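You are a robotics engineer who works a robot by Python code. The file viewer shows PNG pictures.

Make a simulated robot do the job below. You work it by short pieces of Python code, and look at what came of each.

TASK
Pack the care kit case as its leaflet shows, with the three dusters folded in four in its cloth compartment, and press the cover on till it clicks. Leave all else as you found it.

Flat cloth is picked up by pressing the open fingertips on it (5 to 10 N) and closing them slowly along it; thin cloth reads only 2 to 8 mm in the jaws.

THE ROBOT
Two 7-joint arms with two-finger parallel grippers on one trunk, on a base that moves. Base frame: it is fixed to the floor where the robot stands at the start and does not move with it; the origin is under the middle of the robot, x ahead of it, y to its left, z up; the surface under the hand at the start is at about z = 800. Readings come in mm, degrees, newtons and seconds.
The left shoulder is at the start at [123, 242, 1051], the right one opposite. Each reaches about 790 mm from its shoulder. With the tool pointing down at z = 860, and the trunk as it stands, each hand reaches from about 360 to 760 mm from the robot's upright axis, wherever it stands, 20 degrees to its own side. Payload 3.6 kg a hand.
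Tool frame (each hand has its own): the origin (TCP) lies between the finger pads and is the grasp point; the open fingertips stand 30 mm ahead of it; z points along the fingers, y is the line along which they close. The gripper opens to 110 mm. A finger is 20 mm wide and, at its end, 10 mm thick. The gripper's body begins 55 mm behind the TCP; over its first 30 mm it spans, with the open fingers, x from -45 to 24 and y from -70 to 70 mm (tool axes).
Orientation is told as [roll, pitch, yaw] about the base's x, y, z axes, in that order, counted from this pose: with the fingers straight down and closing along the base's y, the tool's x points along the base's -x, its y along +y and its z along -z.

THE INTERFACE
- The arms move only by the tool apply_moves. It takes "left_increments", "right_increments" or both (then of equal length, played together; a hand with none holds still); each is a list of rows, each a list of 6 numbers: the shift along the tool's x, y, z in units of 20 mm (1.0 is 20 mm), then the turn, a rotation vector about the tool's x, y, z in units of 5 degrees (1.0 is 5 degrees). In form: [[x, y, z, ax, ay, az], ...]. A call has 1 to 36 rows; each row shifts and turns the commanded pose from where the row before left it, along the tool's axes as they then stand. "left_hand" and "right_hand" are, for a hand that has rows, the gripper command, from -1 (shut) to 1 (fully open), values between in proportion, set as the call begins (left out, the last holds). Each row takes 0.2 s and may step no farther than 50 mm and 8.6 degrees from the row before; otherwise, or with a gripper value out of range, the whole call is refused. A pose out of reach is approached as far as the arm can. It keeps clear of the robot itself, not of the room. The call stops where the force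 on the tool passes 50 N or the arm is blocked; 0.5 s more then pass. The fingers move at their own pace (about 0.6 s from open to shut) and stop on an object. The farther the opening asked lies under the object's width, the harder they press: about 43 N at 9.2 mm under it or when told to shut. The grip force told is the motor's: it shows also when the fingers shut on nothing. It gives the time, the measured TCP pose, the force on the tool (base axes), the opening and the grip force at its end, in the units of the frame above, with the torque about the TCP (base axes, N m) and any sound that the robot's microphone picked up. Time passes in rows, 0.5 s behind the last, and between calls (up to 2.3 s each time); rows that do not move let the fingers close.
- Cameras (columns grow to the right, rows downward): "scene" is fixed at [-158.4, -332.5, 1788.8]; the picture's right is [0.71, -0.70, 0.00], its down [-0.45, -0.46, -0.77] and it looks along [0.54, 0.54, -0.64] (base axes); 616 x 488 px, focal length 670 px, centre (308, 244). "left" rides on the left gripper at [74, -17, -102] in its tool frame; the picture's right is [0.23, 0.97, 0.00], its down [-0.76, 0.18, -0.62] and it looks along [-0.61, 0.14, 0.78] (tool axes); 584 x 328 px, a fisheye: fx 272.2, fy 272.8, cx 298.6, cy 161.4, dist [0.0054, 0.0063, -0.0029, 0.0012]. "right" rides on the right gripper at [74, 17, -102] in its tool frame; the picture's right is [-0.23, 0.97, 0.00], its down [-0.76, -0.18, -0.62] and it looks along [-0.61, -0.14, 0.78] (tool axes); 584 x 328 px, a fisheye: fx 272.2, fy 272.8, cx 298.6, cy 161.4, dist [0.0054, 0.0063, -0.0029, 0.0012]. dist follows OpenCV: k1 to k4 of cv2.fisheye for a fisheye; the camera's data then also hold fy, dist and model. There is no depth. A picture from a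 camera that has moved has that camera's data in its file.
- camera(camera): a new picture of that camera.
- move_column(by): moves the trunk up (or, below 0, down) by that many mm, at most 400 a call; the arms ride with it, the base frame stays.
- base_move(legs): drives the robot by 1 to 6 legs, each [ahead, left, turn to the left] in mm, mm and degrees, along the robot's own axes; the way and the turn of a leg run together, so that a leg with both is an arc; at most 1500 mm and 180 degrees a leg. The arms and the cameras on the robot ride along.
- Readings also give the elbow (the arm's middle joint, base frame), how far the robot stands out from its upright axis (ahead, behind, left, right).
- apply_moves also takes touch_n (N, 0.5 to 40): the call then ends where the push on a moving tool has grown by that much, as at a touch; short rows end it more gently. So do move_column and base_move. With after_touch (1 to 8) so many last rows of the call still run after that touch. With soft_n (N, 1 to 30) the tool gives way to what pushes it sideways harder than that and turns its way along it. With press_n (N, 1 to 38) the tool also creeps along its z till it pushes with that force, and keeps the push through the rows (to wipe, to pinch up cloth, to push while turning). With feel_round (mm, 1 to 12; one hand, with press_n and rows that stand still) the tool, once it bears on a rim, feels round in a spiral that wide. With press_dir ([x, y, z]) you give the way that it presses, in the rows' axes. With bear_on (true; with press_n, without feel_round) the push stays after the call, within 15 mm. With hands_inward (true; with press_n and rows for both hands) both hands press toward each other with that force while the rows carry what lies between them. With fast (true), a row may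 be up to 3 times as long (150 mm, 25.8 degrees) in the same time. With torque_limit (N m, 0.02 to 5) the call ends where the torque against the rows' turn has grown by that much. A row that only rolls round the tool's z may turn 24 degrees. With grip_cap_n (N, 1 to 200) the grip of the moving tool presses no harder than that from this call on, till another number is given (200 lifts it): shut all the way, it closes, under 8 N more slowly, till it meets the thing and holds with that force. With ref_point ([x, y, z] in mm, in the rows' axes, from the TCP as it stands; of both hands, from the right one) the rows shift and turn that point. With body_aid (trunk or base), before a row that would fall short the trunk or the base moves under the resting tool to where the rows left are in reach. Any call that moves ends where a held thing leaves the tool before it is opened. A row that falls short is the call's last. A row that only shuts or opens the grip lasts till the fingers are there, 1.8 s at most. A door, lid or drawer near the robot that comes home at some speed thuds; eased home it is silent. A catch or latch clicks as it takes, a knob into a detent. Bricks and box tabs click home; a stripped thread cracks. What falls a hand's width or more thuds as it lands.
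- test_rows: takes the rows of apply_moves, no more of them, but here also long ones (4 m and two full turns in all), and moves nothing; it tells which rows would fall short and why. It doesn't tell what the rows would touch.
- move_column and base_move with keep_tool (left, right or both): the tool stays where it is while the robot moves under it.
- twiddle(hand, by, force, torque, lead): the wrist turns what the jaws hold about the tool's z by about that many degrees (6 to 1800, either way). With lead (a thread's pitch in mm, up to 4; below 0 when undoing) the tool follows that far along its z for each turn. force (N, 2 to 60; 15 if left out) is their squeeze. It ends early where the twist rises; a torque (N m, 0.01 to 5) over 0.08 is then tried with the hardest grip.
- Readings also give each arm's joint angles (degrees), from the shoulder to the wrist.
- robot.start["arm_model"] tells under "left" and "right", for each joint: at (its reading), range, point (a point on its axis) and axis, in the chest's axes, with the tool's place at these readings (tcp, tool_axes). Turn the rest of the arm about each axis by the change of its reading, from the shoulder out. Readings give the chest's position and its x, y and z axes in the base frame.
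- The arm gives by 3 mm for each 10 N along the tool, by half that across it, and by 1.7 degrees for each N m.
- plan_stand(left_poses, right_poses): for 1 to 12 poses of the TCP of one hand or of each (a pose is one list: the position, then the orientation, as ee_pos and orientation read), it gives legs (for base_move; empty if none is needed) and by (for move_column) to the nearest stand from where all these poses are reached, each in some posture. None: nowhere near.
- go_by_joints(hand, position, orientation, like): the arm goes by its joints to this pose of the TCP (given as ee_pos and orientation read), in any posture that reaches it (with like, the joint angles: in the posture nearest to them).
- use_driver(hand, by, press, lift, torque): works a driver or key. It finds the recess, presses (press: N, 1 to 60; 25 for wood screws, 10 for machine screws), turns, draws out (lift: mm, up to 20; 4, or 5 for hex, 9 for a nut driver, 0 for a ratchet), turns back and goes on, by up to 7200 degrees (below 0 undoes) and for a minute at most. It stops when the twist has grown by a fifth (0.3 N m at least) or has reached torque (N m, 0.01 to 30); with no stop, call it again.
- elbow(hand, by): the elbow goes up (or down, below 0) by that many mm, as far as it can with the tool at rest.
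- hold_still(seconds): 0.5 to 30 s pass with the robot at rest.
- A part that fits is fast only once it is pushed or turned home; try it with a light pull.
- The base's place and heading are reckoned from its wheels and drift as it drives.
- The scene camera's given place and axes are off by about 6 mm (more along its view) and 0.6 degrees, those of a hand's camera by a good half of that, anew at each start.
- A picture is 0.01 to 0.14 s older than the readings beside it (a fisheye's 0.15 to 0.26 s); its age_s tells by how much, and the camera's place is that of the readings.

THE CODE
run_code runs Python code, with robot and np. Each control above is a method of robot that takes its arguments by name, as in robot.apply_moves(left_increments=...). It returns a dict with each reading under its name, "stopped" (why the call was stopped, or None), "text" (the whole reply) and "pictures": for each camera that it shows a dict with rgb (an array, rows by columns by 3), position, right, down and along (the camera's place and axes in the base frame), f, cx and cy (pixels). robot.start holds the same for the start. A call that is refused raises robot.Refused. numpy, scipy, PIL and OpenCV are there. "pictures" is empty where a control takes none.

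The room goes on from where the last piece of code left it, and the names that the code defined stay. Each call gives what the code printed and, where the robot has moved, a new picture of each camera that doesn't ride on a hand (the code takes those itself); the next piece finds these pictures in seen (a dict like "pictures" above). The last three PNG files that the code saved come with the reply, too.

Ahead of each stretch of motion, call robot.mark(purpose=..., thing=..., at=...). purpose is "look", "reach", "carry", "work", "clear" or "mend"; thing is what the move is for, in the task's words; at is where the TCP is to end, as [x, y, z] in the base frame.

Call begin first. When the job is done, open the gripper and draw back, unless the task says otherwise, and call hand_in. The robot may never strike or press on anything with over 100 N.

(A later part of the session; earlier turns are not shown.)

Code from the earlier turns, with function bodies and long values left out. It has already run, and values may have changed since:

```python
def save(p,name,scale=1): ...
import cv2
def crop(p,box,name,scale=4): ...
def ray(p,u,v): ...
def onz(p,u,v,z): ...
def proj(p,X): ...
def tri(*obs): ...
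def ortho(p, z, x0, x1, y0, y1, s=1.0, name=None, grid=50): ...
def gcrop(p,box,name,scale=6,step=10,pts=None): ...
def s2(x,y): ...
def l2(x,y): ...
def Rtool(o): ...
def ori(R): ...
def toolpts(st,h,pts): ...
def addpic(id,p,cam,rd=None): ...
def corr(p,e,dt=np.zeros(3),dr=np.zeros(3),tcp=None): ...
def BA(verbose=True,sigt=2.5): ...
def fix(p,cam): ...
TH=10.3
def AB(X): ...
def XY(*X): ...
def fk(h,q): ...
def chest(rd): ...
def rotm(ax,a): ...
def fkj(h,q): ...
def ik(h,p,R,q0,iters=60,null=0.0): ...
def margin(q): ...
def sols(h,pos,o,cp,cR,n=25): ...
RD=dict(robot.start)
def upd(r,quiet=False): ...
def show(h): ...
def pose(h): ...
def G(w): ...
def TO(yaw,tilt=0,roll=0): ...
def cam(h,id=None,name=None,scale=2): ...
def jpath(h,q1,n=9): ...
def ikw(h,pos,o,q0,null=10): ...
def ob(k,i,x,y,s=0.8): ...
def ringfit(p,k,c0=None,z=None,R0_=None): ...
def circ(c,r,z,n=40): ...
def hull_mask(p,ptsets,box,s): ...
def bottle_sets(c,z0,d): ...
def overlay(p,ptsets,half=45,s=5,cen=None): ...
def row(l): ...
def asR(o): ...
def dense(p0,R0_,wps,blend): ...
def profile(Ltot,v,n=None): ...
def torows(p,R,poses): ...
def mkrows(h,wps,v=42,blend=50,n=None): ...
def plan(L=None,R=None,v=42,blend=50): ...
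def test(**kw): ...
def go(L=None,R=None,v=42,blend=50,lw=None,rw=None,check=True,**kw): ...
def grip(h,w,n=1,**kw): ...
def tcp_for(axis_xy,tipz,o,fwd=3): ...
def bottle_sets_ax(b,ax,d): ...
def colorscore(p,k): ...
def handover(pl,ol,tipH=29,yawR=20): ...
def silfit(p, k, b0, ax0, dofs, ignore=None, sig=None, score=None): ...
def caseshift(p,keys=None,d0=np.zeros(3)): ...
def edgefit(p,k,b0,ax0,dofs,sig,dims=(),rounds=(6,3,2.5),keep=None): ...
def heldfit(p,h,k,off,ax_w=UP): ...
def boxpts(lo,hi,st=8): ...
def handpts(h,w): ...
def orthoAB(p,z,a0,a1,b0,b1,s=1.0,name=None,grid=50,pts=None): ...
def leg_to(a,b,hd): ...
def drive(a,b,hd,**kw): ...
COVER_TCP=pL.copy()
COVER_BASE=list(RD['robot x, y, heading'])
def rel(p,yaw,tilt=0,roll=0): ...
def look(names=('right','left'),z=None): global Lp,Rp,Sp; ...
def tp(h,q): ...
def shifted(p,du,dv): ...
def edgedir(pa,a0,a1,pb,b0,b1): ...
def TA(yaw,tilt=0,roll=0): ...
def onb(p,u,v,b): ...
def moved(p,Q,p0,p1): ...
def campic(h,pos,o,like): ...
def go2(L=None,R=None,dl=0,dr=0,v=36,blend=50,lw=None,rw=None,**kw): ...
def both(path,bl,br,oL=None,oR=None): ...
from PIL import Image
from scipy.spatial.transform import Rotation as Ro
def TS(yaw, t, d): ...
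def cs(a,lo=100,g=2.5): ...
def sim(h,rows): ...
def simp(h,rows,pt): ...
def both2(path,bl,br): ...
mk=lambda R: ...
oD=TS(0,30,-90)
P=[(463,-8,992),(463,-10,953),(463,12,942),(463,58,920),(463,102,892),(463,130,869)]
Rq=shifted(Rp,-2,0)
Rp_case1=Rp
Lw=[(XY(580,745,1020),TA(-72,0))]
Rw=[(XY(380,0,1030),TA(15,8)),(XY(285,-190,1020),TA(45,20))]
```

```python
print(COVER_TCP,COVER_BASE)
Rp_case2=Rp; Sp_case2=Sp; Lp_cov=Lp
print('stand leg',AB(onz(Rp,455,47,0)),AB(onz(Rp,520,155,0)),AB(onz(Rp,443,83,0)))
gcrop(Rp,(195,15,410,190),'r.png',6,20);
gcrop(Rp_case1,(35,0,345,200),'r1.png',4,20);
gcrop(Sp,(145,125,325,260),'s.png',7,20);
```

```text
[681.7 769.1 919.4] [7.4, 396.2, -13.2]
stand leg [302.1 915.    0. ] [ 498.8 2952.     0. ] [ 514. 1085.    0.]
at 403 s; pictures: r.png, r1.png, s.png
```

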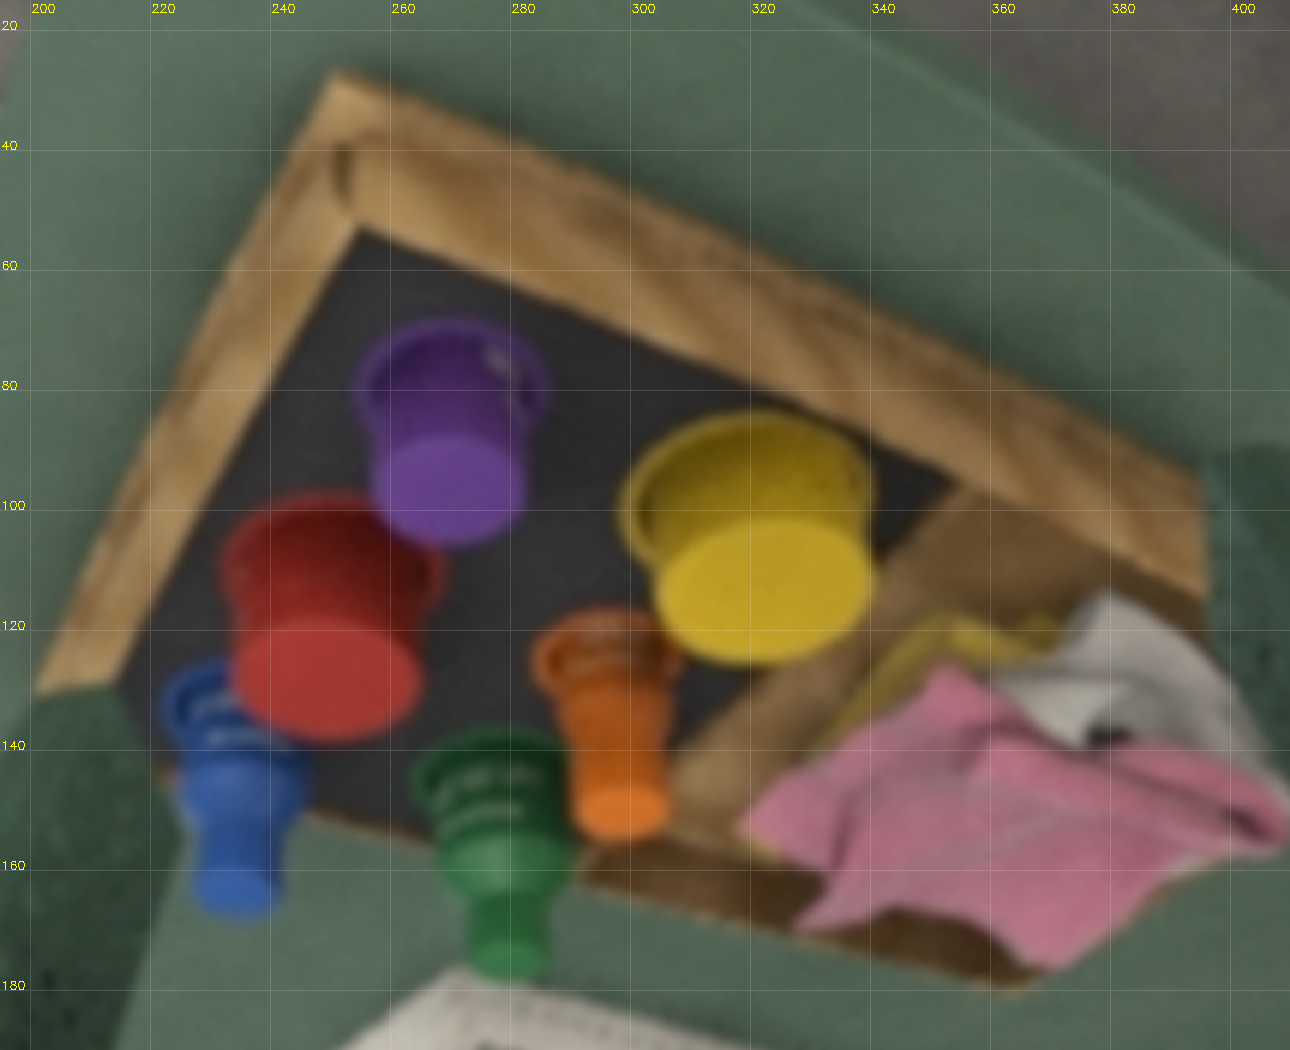

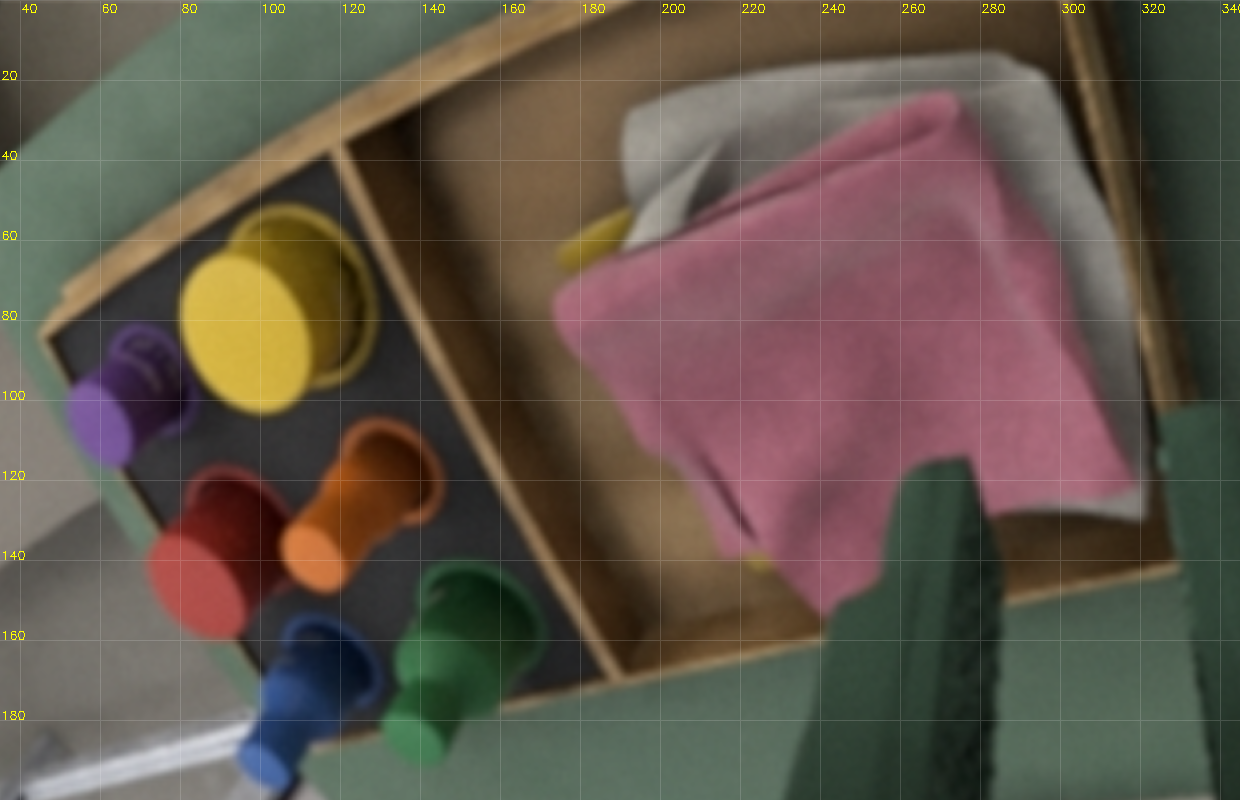

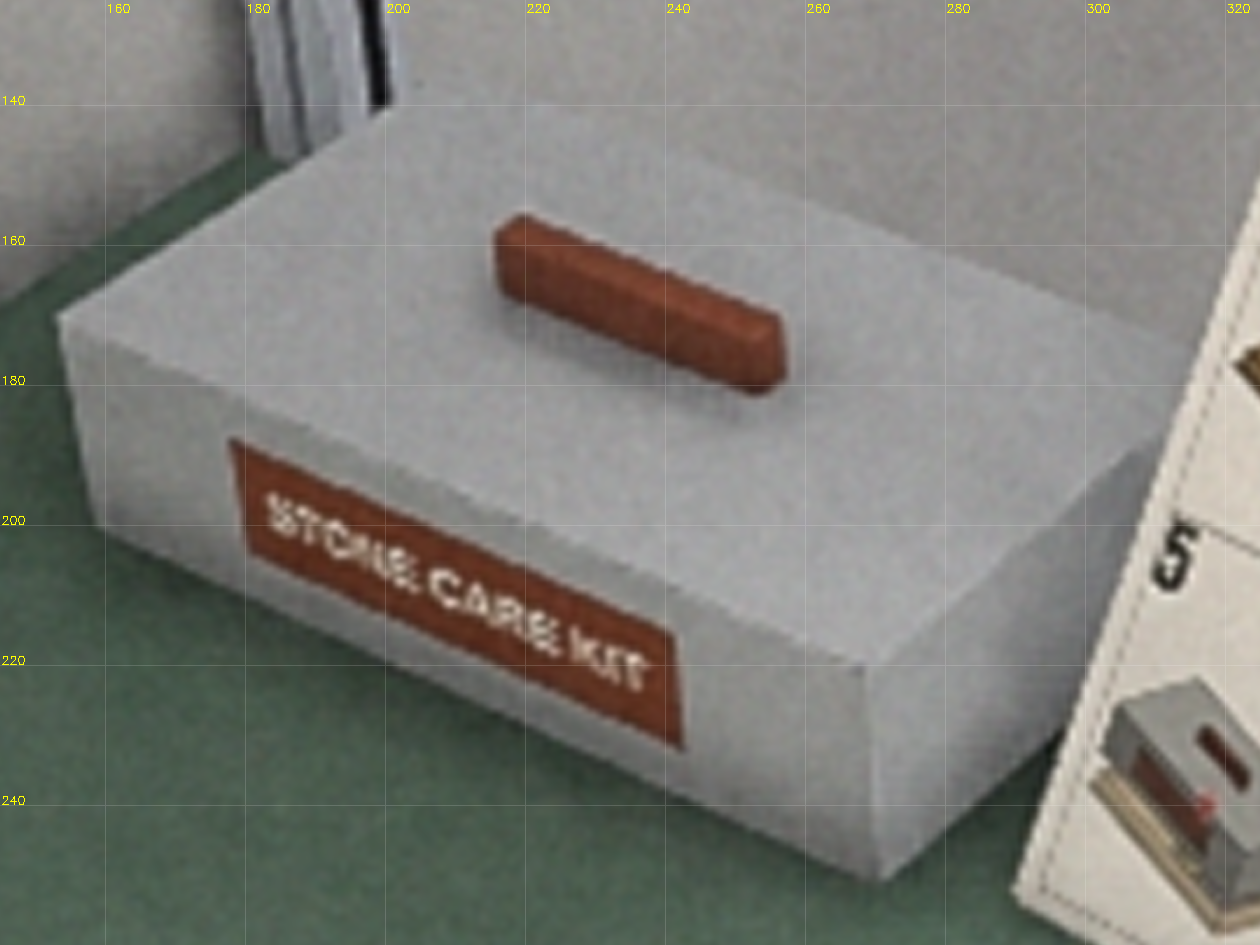

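```python
from scipy.optimize import least_squares
def wirefit(pics,model,x0,sig,spans=(4,2.5,2),draw=None,step=3):
    # pics: list of pictures; model(x)-> list per picture of (P0,P1,t0,t1) 3D segments
    imgs=[cv2.GaussianBlur(cv2.cvtColor(p['rgb'],cv2.COLOR_RGB2LAB).astype(np.float32),(0,0),0.6) for p in pics]
    x=np.array(x0,float); x0=x.copy(); sig=np.array(sig,float)
    for span in spans:
        obs=[]
        for k,(p,segs) in enumerate(zip(pics,model(x))):
            for j,(P0,P1,t0,t1) in enumerate(segs):
                n=max(3,int(np.linalg.norm(proj(p,P0+(P1-P0)*t1)-proj(p,P0+(P1-P0)*t0))/step)); ts=np.linspace(t0,t1,n)
                c=proj(p,P0+(P1-P0)*ts[:,None]); d=proj(p,P0+(P1-P0)*(ts[:,None]+1e-3))-c; d/=np.linalg.norm(d,axis=1)[:,None]; N=np.stack([d[:,1],-d[:,0]],1)
                s=np.arange(-span-.75,span+.76,.125); U=(c[:,None]+s[None,:,None]*N[:,None]).astype(np.float32)
                v=cv2.remap(imgs[k],U[...,0],U[...,1],cv2.INTER_CUBIC); g=np.linalg.norm(v[:,12:]-v[:,:-12],axis=2); i=g.argmax(1)
                H,W=imgs[k].shape[:2]
                ok=(i>0)&(i<g.shape[1]-1)&(g.max(1)>3)&(c[:,0]>4)&(c[:,0]<W-5)&(c[:,1]>4)&(c[:,1]<H-5)
                obs.append((k,j,ts[ok],(c+s[6:-6][i][:,None]*N)[ok],N[ok]))
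        def res(x,parts=False):
            m=model(x); r=[]
            for k,j,ts,q,N in obs:
                P0,P1=m[k][j][:2]
                r.append(((proj(pics[k],P0+(P1-P0)*ts[:,None])-q)*N).sum(1) if len(ts) else np.zeros(0))
            return r if parts else np.concatenate(r+[(x-x0)/sig*0.5])
        x=least_squares(res,x,loss='soft_l1',f_scale=.3).x
    print('x',np.round(x,2),'segs',[(len(r),round(float(np.median(r)),2) if len(r) else None,round(float(np.median(np.abs(r))),2) if len(r) else None) for r in res(x,True)])
    return x,obs
def boxpts(a,b,yaw,L,W,z):
    c,s=np.cos(np.radians(yaw)),np.sin(np.radians(yaw))
    f=lambda u,v:XY(a+c*u-s*v,b+s*u+c*v,z)
    return dict(nl=f(-W/2,L/2),nr=f(-W/2,-L/2),fl=f(W/2,L/2),fr=f(W/2,-L/2))
def drawsegs(p,segs,box,name,scale=5):
    pts=np.concatenate([proj(p,P0+(P1-P0)*np.linspace(t0,t1,14)[:,None]) for P0,P1,t0,t1 in segs])
    return gcrop(p,box,name,scale,20,pts)
print([AB(onz(Sp,*uv,798)) for uv in [(158.5,200),(271,251)]],[AB(onz(Sp,*uv,886)) for uv in [(153.5,170),(268.5,220),(206,137)]])
def mcov(x):
    a,b,yaw,L,W,h=x; T=boxpts(a,b,yaw,L,W,798+h); B=boxpts(a,b,yaw,L,W,798)
    return [[(B['nl'],B['nr'],.03,.97),(B['nr'],B['fr'],.05,.45),(B['nl'],T['nl'],.1,.9),(T['nl'],T['fl'],.05,.8),(T['fl'],T['fr'],.2,.9),(T['nr'],T['fr'],.1,.75),(T['nl'],T['nr'],.05,.95)]]
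xc,_=wirefit([Sp],mcov,[808,633,0,358,201,88],[20,20,3,10,10,5],spans=(5,3,2))
drawsegs(Sp,mcov(xc)[0],(145,125,325,260),'s.png',6)
def mcase(x):
    a,b,yaw,L,W,zr,f,zf=x; T=boxpts(a,b,yaw,L,W,zr); B=boxpts(a,b,yaw,L+2*f,W+2*f,798); F=boxpts(a,b,yaw,L+2*f,W+2*f,zf)
    return [[(T['nl'],T['fl'],.05,.95),(T['fl'],T['fr'],.03,.58),(B['nl'],B['nr'],.03,.75)]]
print([AB(onz(Sp,*uv,832)) for uv in [(346,333.5),(288.5,401)]],[AB(onz(Sp,*uv,z)) for uv,z in [((282,412.5),800)]])
print([AB(onz(Rp_case1,*uv,832)) for uv in [(44.5,83.5),(330,144)]],[AB(onz(Rp_case1,*uv,803)) for uv in [(50,72)]],[AB(onz(Rp,*uv,z)) for uv,z in [((250.5,26.5),798),((364,181.5),832)]])
```

```text
[array([706.3, 806.2, 798. ]), array([703.3, 447.6, 798. ])] [array([709.7, 807.7, 886. ]), array([704.3, 450. , 886. ]), array([900.8, 804.2, 886. ])]
x [807.8 624.9  -0.9 360.3 208.4  89.5] segs [(38, 0.03, 0.11), (9, -0.21, 0.22), (8, 0.22, 0.22), (17, -0.12, 0.13), (26, 0.0, 0.12), (14, 0.28, 0.32), (37, -0.0, 0.21)]
[array([553.9, 152.9, 832. ]), array([362.6, 152. , 832. ])] [array([355.1, 162. , 800. ])]
[array([ 364.7, -189.2,  832. ]), array([551.7, 148.7, 832. ])] [array([ 354.7, -202.8,  803. ])] [array([ 354. , -193.5,  798. ]), array([546.1, 154.9, 832. ])]
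at 403 s; pictures: s.png
```

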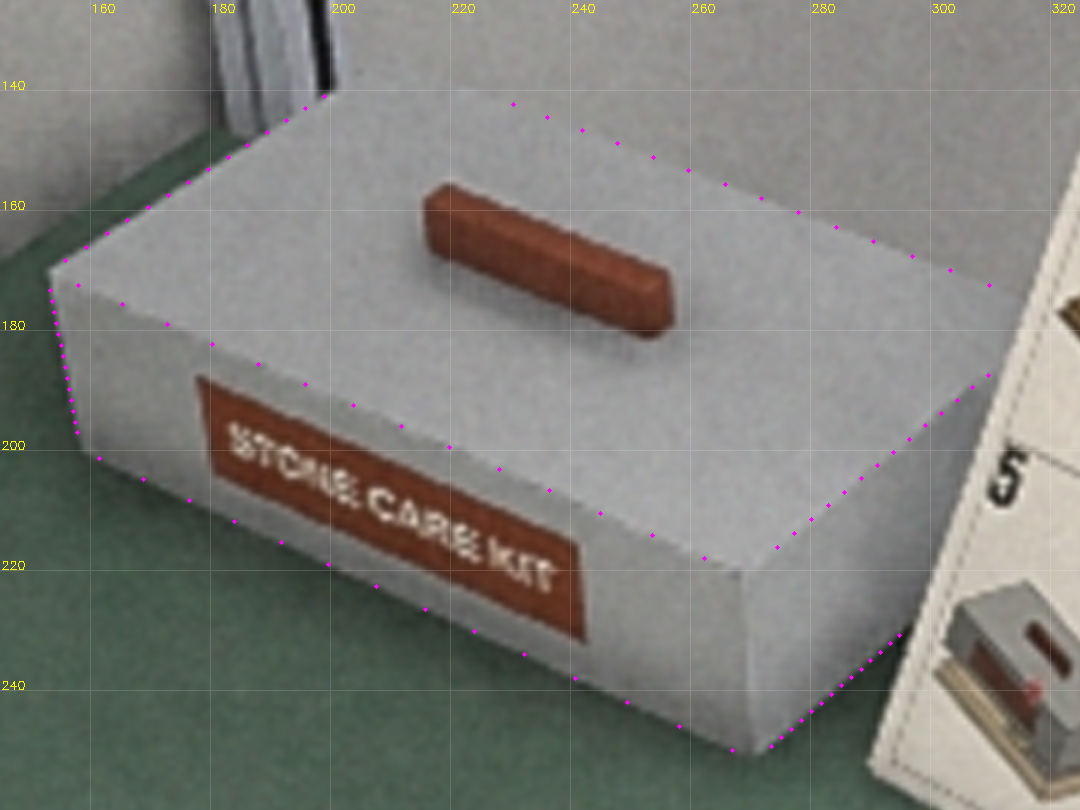

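```python
robot.mark(purpose='reach',thing='cover',at=[float(x) for x in COVER_TCP])
r=drive(75,385,-14)
print(AB(pose('left')[0]),AB(RD['left_elbow']),AB(RD['right_elbow']))
look(['left'])
```

```text
t 404.5 stopped: None
leg [ 41.  78. -24.] now ab [ 74.1 390. ] -13.8 stands [620.0, 320.0, 550.0, 620.0]
left pos [648.1, 677.5, 1020.1] ori [0.4, 0.2, -85.4] F [-0.1, -0.6, -0.2] w 43.8 gf 0.0 
   q [93.7, 55.4, -68.7, 74.2, 129.4, -131.3, -6.9] elb [390.9, 796.1, 1142.1]
right pos [144.9, -163.5, 1020.4] ori [0.2, -20.0, 31.5] F [0.4, -0.6, -0.4] w 100.5 gf 0.0 
   q [119.0, 121.8, -90.6, 121.4, 142.3, -115.5, -4.4] elb [-168.0, -103.2, 1109.1]
[ 758.8  550.7 1020.1] [ 526.9  713.4 1142.1] [-183.7  -71.5 1109.1]
at 405 s; pictures: scene, left.png
```

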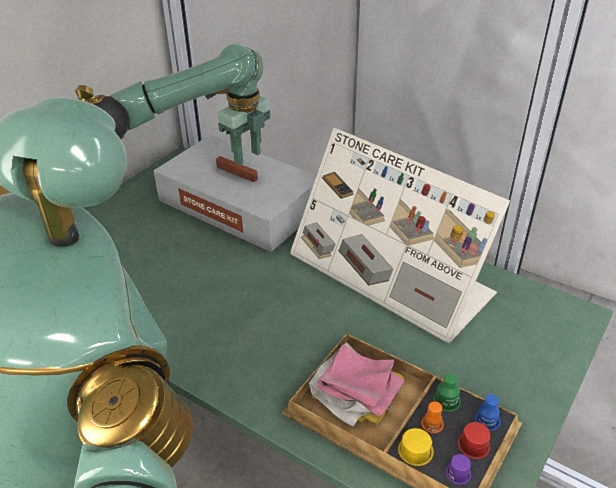

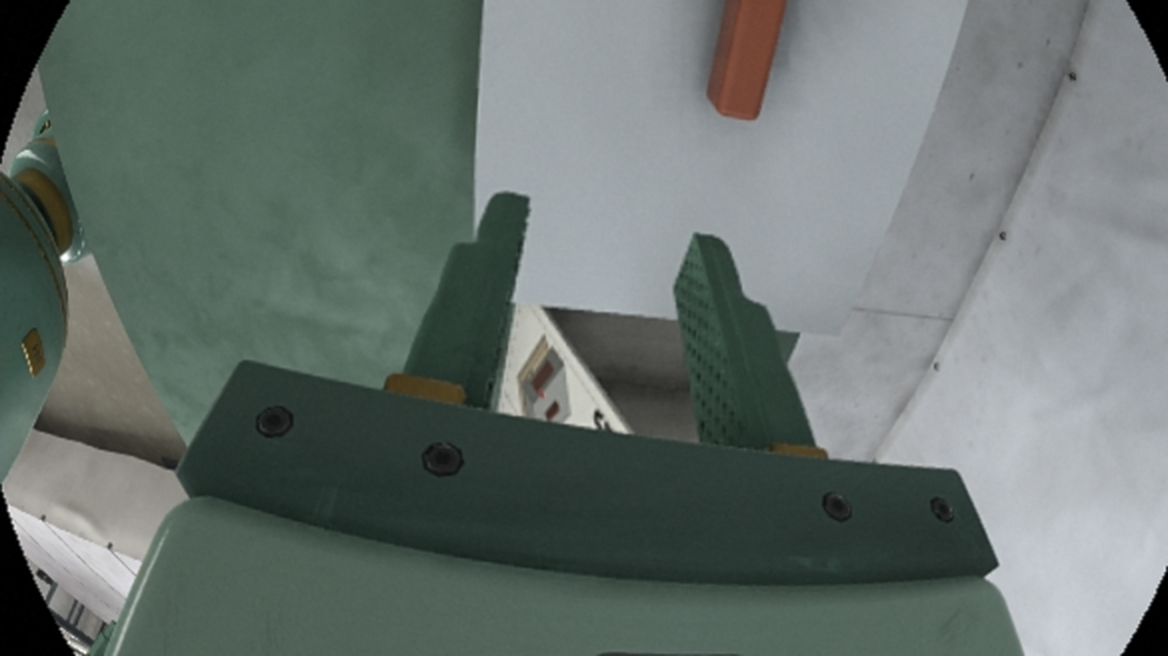

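```python
Lq=shifted(Lp,2,0)
def mtop(x):
    a,b,yaw,z=x; T=boxpts(a,b,yaw,360,208,z)
    return [[(T['nr'],T['nl'],.22,.42),(T['nr'],T['fr'],.18,.52),(T['fr'],T['fl'],.03,.45)]]
print([AB(onz(Lq,u/2,v/2,887)) for u,v in [(484,0),(474,200),(520,303),(670,318),(838,333),(968,0)]],[AB(onz(Lq,u/2,v/2,912)) for u,v in [(722,115),(757,119)]])
x,_=wirefit([Lq],mtop,[808,630,0,887],[20,20,3,3],spans=(8,4,2))
drawsegs(Lq,mtop(x)[0],(200,0,520,200),'l.png',3)
xcov=x
```

```text
[array([703.4, 604.7, 887. ]), array([702.6, 511. , 887. ]), array([727.5, 453. , 887. ]), array([808.6, 453.3, 887. ]), array([911.1, 455.4, 887. ]), array([914.2, 651.7, 887. ])] [array([803.4, 573.3, 912. ]), array([817.8, 574.4, 912. ])]
x [807.6 634.5  -0.5 889.3] segs [(24, 0.02, 0.13), (21, 0.03, 0.2), (43, -0.01, 0.25)]
at 405 s; pictures: l.png
```

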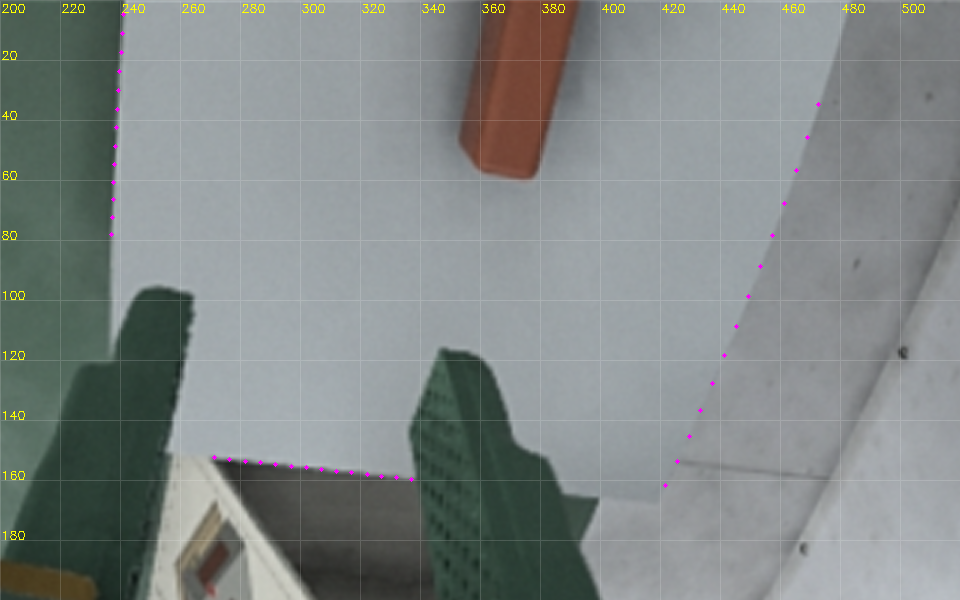

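```python
oC=TA(-90.5,0)
r=go(L=[(XY(803,626,985),oC),(XY(807.6,634.5,950),oC)],v=30,blend=30)
look(['left'])
Lq=shifted(Lp,2,0)
def mtop2(x):
    a,b,yaw,z=x; T=boxpts(a,b,yaw,360,208,z)
    return [[(T['nr'],T['nl'],.25,.6),(T['nr'],T['fr'],.42,.58),(T['fr'],T['fl'],.25,.6)]]
x,_=wirefit([Lq],mtop2,xcov,[20,20,3,3],spans=(6,4,2))
drawsegs(Lq,mtop2(x)[0],(100,0,584,260),'l.png',2.5);
```

```text
t 406.9 stopped: None
  | left joints allow a turn about the tool's z of: [140.0, -210.0]
left pos [681.1, 768.9, 949.7] ori [0.0, 0.1, -80.1] F [-0.1, -0.5, -0.3] w 43.8 gf 0.1 
   q [85.4, 53.4, -62.6, 52.4, 114.0, -119.4, -29.9] elb [393.1, 788.9, 1115.1]
x [807.8 635.4  -0.2 888.1] segs [(50, -0.0, 0.13), (0, None, None), (38, -0.02, 0.23)]
at 407 s; pictures: scene, left.png, l.png
```

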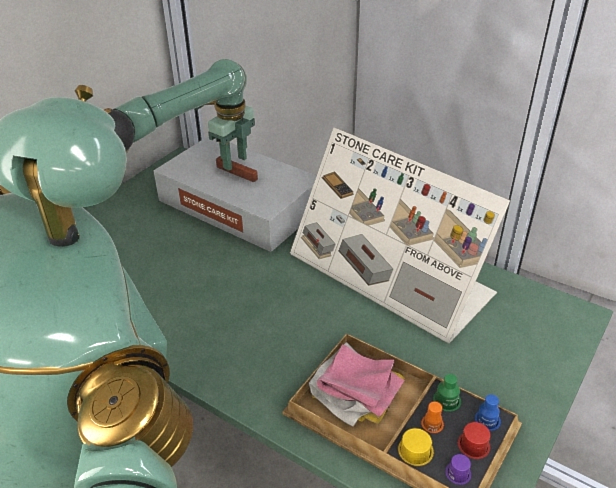

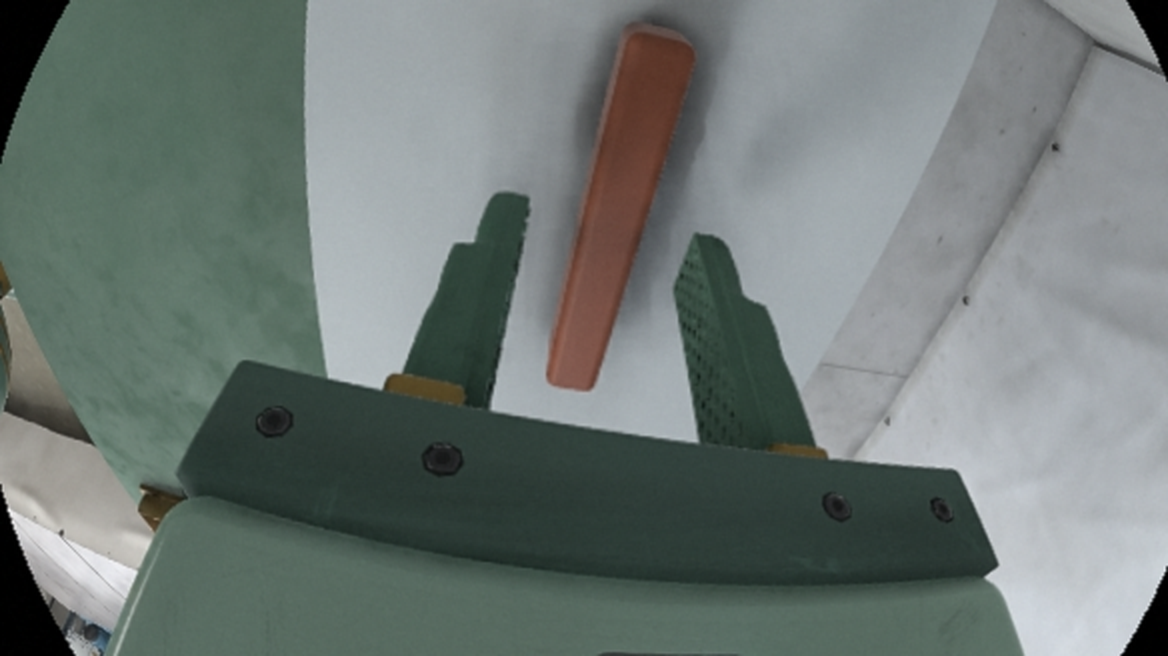

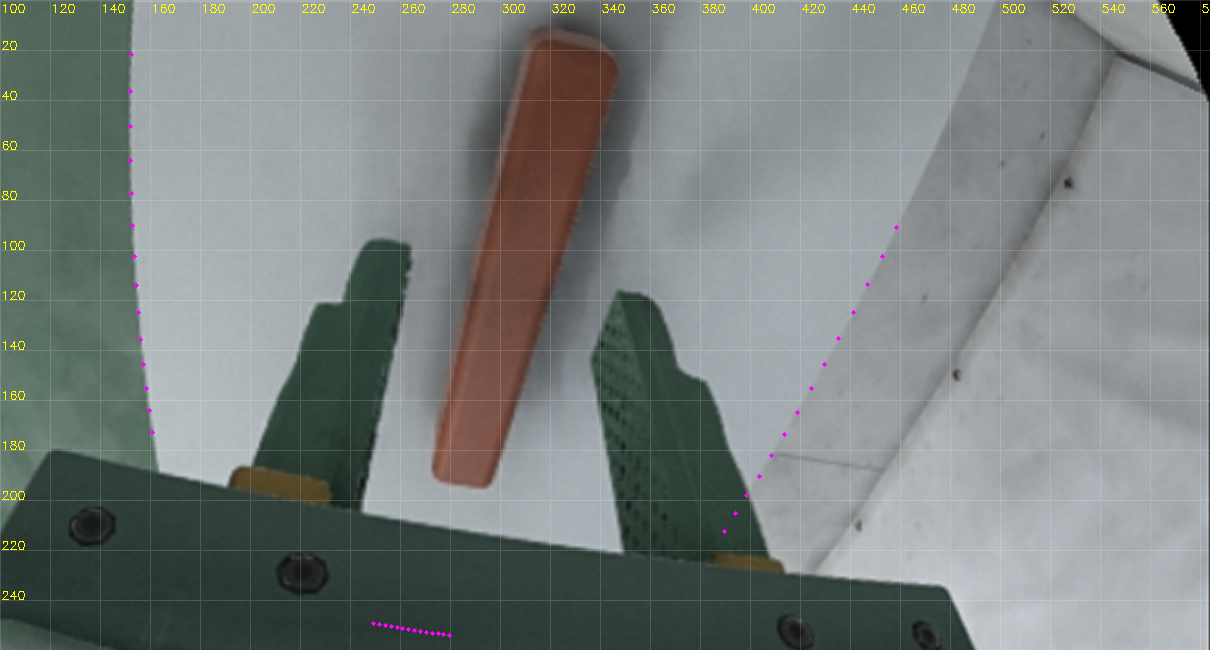

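```python
e1=AB(onz(Lq,329,16,913)); e2=AB(onz(Lq,285,194.5,913)); print(e1,e2,(e1+e2)/2,np.linalg.norm(e1-e2))
cb=float(np.clip((e1[1]+e2[1])/2,630,640))
r=go(L=[(XY(807.8,cb,920.5),TA(-90.2,0))],v=14,touch_n=5)
r=grip('left',0,3)
look(['left'])
```

```text
[807.9 693.7 913. ] [809.7 572.5 913. ] [808.8 633.1 913. ] 121.19638568134663
t 408.5 stopped: None
  | left joints allow a turn about the tool's z of: [140.0, -210.0]
left pos [681.8, 767.4, 920.5] ori [0.0, 0.1, -80.0] F [-0.3, -0.6, -0.2] w 43.8 gf 0.0 
   q [82.0, 52.6, -62.1, 51.4, 111.0, -114.5, -32.9] elb [393.0, 785.9, 1101.9]
t 409.5 stopped: None
  | left joints allow a turn about the tool's z of: [140.0, -210.0]
left pos [681.6, 767.6, 920.0] ori [-0.1, 0.0, -79.9] F [0.0, -1.6, -0.2] w 17.7 gf 42.4 
   q [82.0, 52.6, -62.1, 51.4, 111.0, -114.4, -32.8] elb [393.0, 785.9, 1101.9]
at 410 s; pictures: scene, left.png
```

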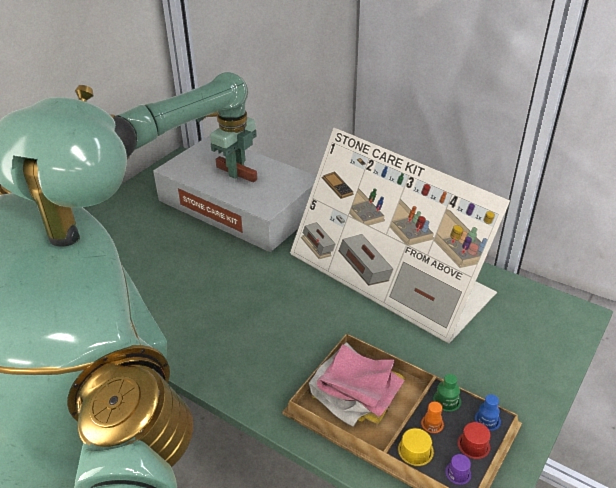

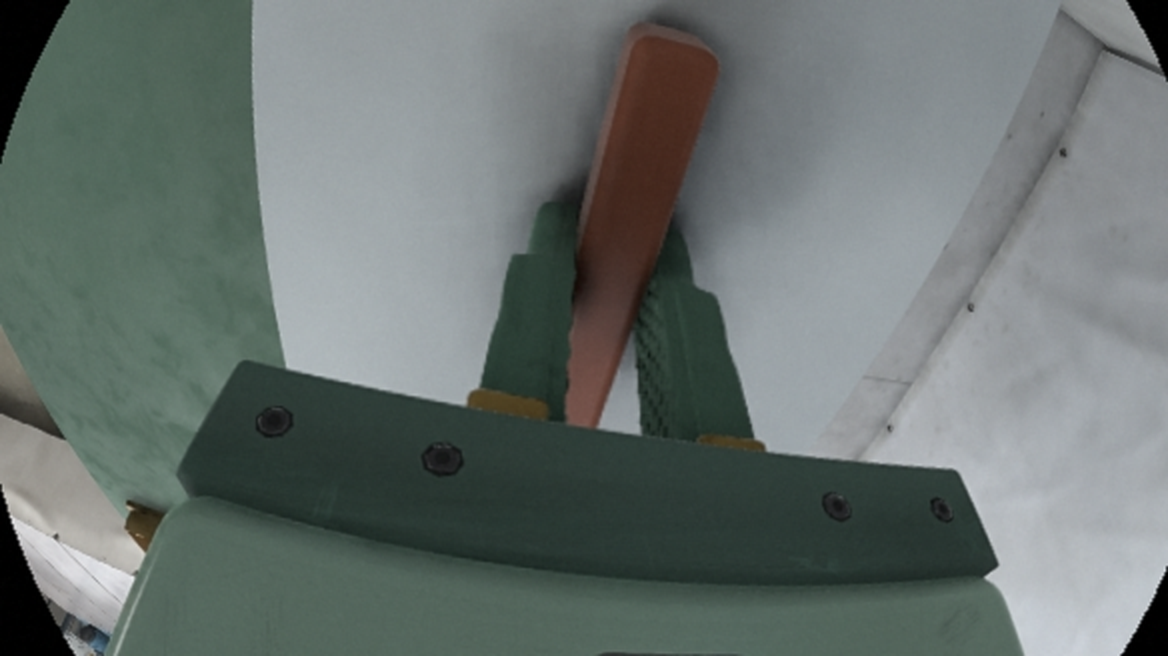

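```python
C=boxpts(459,-17,0,360,208,805)
print({k:np.round(proj(Sp,v)) for k,v in C.items()})
for b0 in (0,60,110,160,200):
    print(b0,'R shoulder',np.round(proj(Sp,XY(103,b0-242,1152))),'head',np.round(proj(Sp,XY(85,b0,1440))),'chest',np.round(proj(Sp,XY(200,b0-100,1150))))
print('now R shoulder',np.round(proj(Sp,XY(74+83*0.913-242*0.408,390-83*0.408-242*0.913,1152))),'head',np.round(proj(Sp,XY(74+65*0.913,390-65*0.408,1440))))
q0=np.array(RD['left_joint angles'],float)
for b0 in (110,160,200):
    for z in (1030,925):
        # pose relative to the robot, expressed for the present stand
        x,y,h=RD['robot x, y, heading']; c,s=np.cos(np.radians(h)),np.sin(np.radians(h)); d=np.array([441,-17-b0])
        P=[x+c*d[0]-s*d[1],y+s*d[0]+c*d[1],z]
        q,e,m,el=ikw('left',P,[0,0,h-90],np.array([90,10,-80,90,120,-110,20.]),10); print(b0,z,np.round(q),e,m)
```

```text
{'nl': array([281., 411.]), 'nr': array([471., 519.]), 'fl': array([344., 338.]), 'fr': array([520., 424.])}
0 R shoulder [457. 567.] head [218. 251.] chest [377. 425.]
60 R shoulder [401. 533.] head [164. 226.] chest [332. 401.]
110 R shoulder [357. 506.] head [122. 207.] chest [297. 382.]
160 R shoulder [316. 481.] head [ 84. 189.] chest [264. 364.]
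200 R shoulder [285. 462.] head [ 55. 176.] chest [239. 350.]
now R shoulder [132. 418.] head [ -8. 109.]
110 1030 [ 108.  -10.  -86.   74.  135. -116.   32.] 0.0 13
110 925 [  93.  -10.  -89.   75.  118. -110.   30.] 0.0 13
160 1030 [ 106.  -21.  -84.   58.  133. -119.   30.] 0.0 2
160 925 [  91.  -21.  -86.   60.  116. -112.   26.] 0.0 2
200 1030 [ 106.  -23.  -83.   44.  131. -119.   26.] 78.2 0
200 925 [  91.  -23.  -85.   46.  114. -111.   21.] 76.9 0
at 410 s; pictures: none, as the robot has not moved
```

```python
oC=TA(-90.2,0)
Lw=[(XY(804,640,985),oC),(XY(760,648,1028),oC),(XY(585,630,1032),oC),(XY(510,400,1032),oC),(XY(474,103,1032),oC)]
test(L=Lw)
robot.mark(purpose='carry',thing='cover',at=[float(x) for x in XY(459,-17,930)])
r=go(L=Lw,v=36,blend=60)
print(AB(RD['left_elbow']))
look(['left','right'])
```

```text
23 rows: every row is in reach
t 415.6 stopped: None
  | left joints allow a turn about the tool's z of: [250.0, -150.0]
left pos [447.3, 186.3, 1032.3] ori [0.0, 0.0, -79.8] F [0.0, -0.4, -5.4] w 17.7 gf 43.0 
   q [102.7, -7.2, -80.1, 69.7, 132.5, -124.1, 54.2] elb [420.9, 471.0, 1173.9]
[ 498.3  388.2 1173.9]
at 416 s; pictures: scene, left.png, right.png
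```

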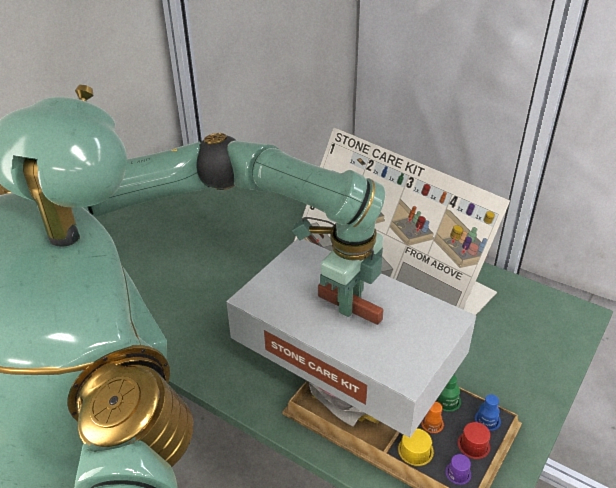

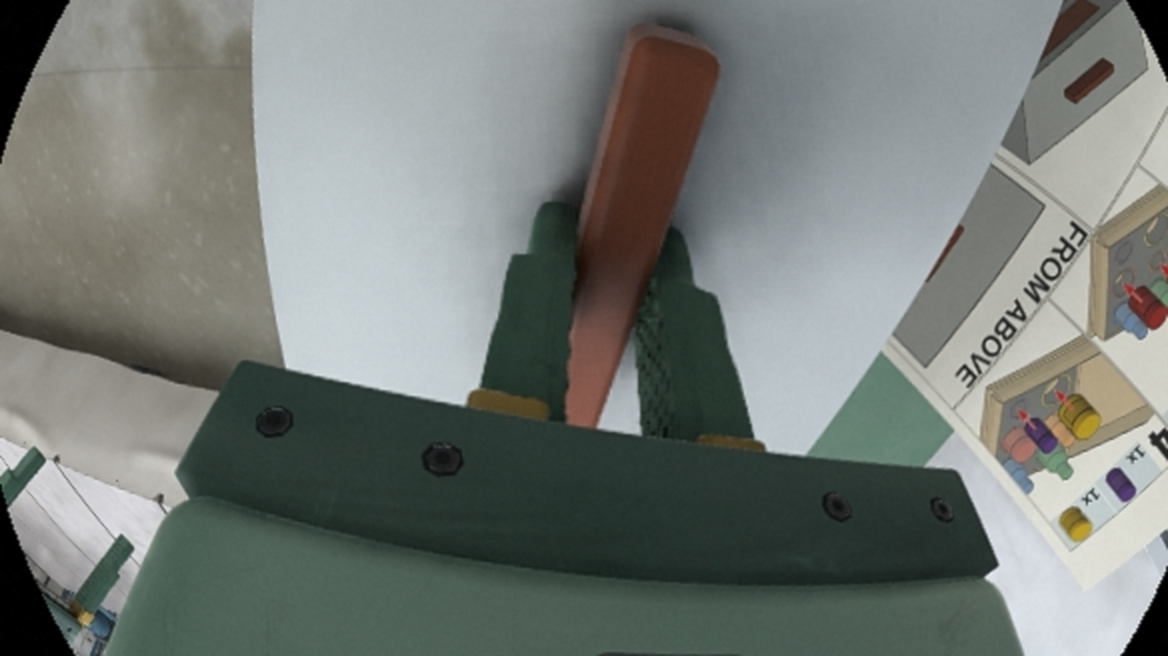

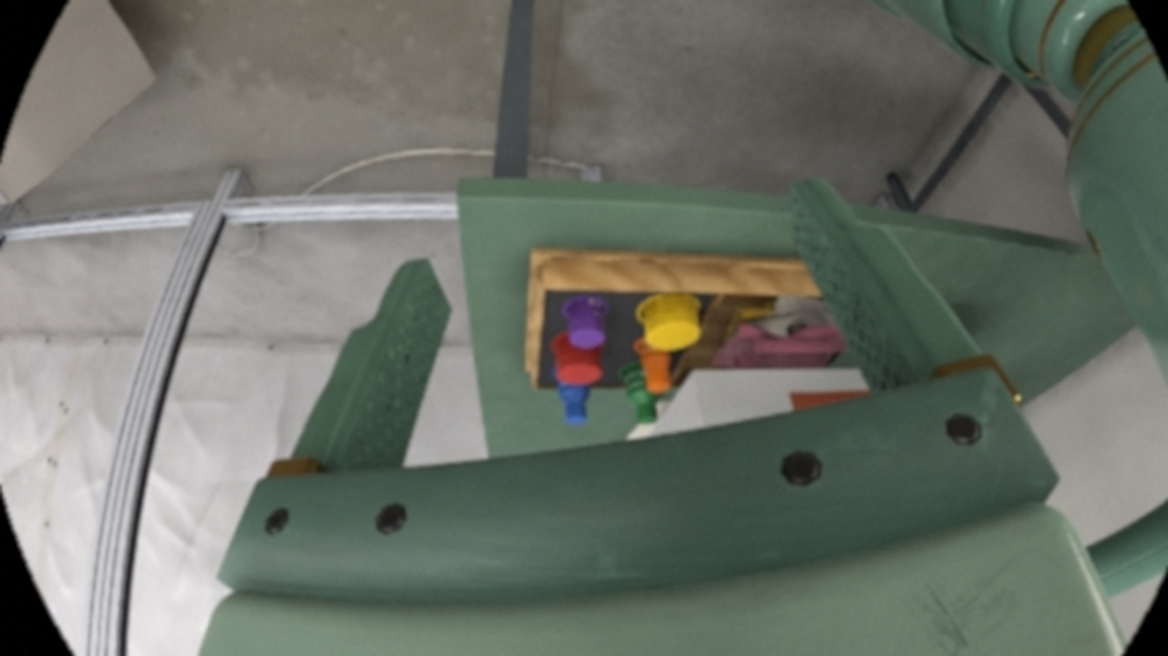

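```python
Sp_case3=Sp
def mcase(x):
    a,b,yaw,L,W,zr,f,zf=x; T=boxpts(a,b,yaw,L,W,zr); B=boxpts(a,b,yaw,L+2*f,W+2*f,798); F=boxpts(a,b,yaw,L+2*f,W+2*f,zf)
    return [[(T['nl'],T['fl'],.05,.95),(T['fl'],T['fr'],.03,.58),(B['nl'],B['nr'],.03,.72),(F['nl'],F['fl'],.01,.05)],
            [(B['nl'],B['nr'],.03,.72),(T['fl'],T['fr'],.93,.99),(B['fr'],B['nr'],.03,.6)]]
xk,_=wirefit([Sp_case2,Sp_case3],mcase,[459,-18,0,341,190,832,9,804],[10,10,2,3,3,1,2,1],spans=(3,2,1.5))
a=drawsegs(Sp_case2,mcase(xk)[0],(270,320,540,488),None,4); b=drawsegs(Sp_case3,mcase(xk)[1],(270,320,540,488),None,4)
Image.fromarray(np.vstack([a,b])).save('k.png')
def covpts(x):
    a,b,z,yaw,ra,rb=x  # centre of the top; yaw, tilts about a and b
    Rm=(Ro.from_euler('z',TH+yaw,degrees=True)*Ro.from_euler('xy',[ra,rb],degrees=True)).as_matrix(); c=XY(a,b,z)
    f=lambda u,v,w:c+Rm@np.array([u,v,w],float)
    T={k:f(u*104,v*180,0) for k,u,v in(('nl',-1,1),('nr',-1,-1),('fl',1,1),('fr',1,-1))}
    B={k:f(u*104,v*180,-89.5) for k,u,v in(('nl',-1,1),('nr',-1,-1),('fl',1,1),('fr',1,-1))}
    return T,B
def mc1(x):
    T,B=covpts(x)
    return [[(B['nl'],B['nr'],.03,.97),(B['nr'],B['fr'],.05,.95),(B['nl'],T['nl'],.1,.9),(T['nl'],T['fl'],.05,.7),(T['nr'],T['fr'],.05,.95),(T['nl'],T['nr'],.05,.95),(T['fr'],B['fr'],.1,.9),(T['fl'],T['fr'],.62,.97)]]
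p,R=pose('left'); print(AB(p))
xv,_=wirefit([Sp],mc1,[474,100,1000,-0.2,0,0],[20,20,3,3,1,1],spans=(5,3,2))
drawsegs(Sp,mc1(xv)[0],(215,230,495,450),'s.png',4);
```

```text
x [461.1 -18.9   0.3 338.5 185.3 831.1  10.6 804.3] segs [(18, 0.04, 0.14), (31, 0.07, 0.08), (45, 0.14, 0.27), (3, -0.82, 0.82), (45, -0.24, 0.36), (4, -0.23, 0.23), (19, 0.02, 0.11)]
[ 473.4  103.3 1032.3]
x [471.6 100.7 998.   -0.9   0.2  -0.4] segs [(61, 0.26, 0.26), (31, -0.13, 0.13), (9, 0.33, 0.33), (21, 0.11, 0.11), (30, 0.12, 0.24), (64, -0.11, 0.24), (9, 0.14, 0.14), (24, -0.31, 0.31)]
at 416 s; pictures: k.png, s.png
```

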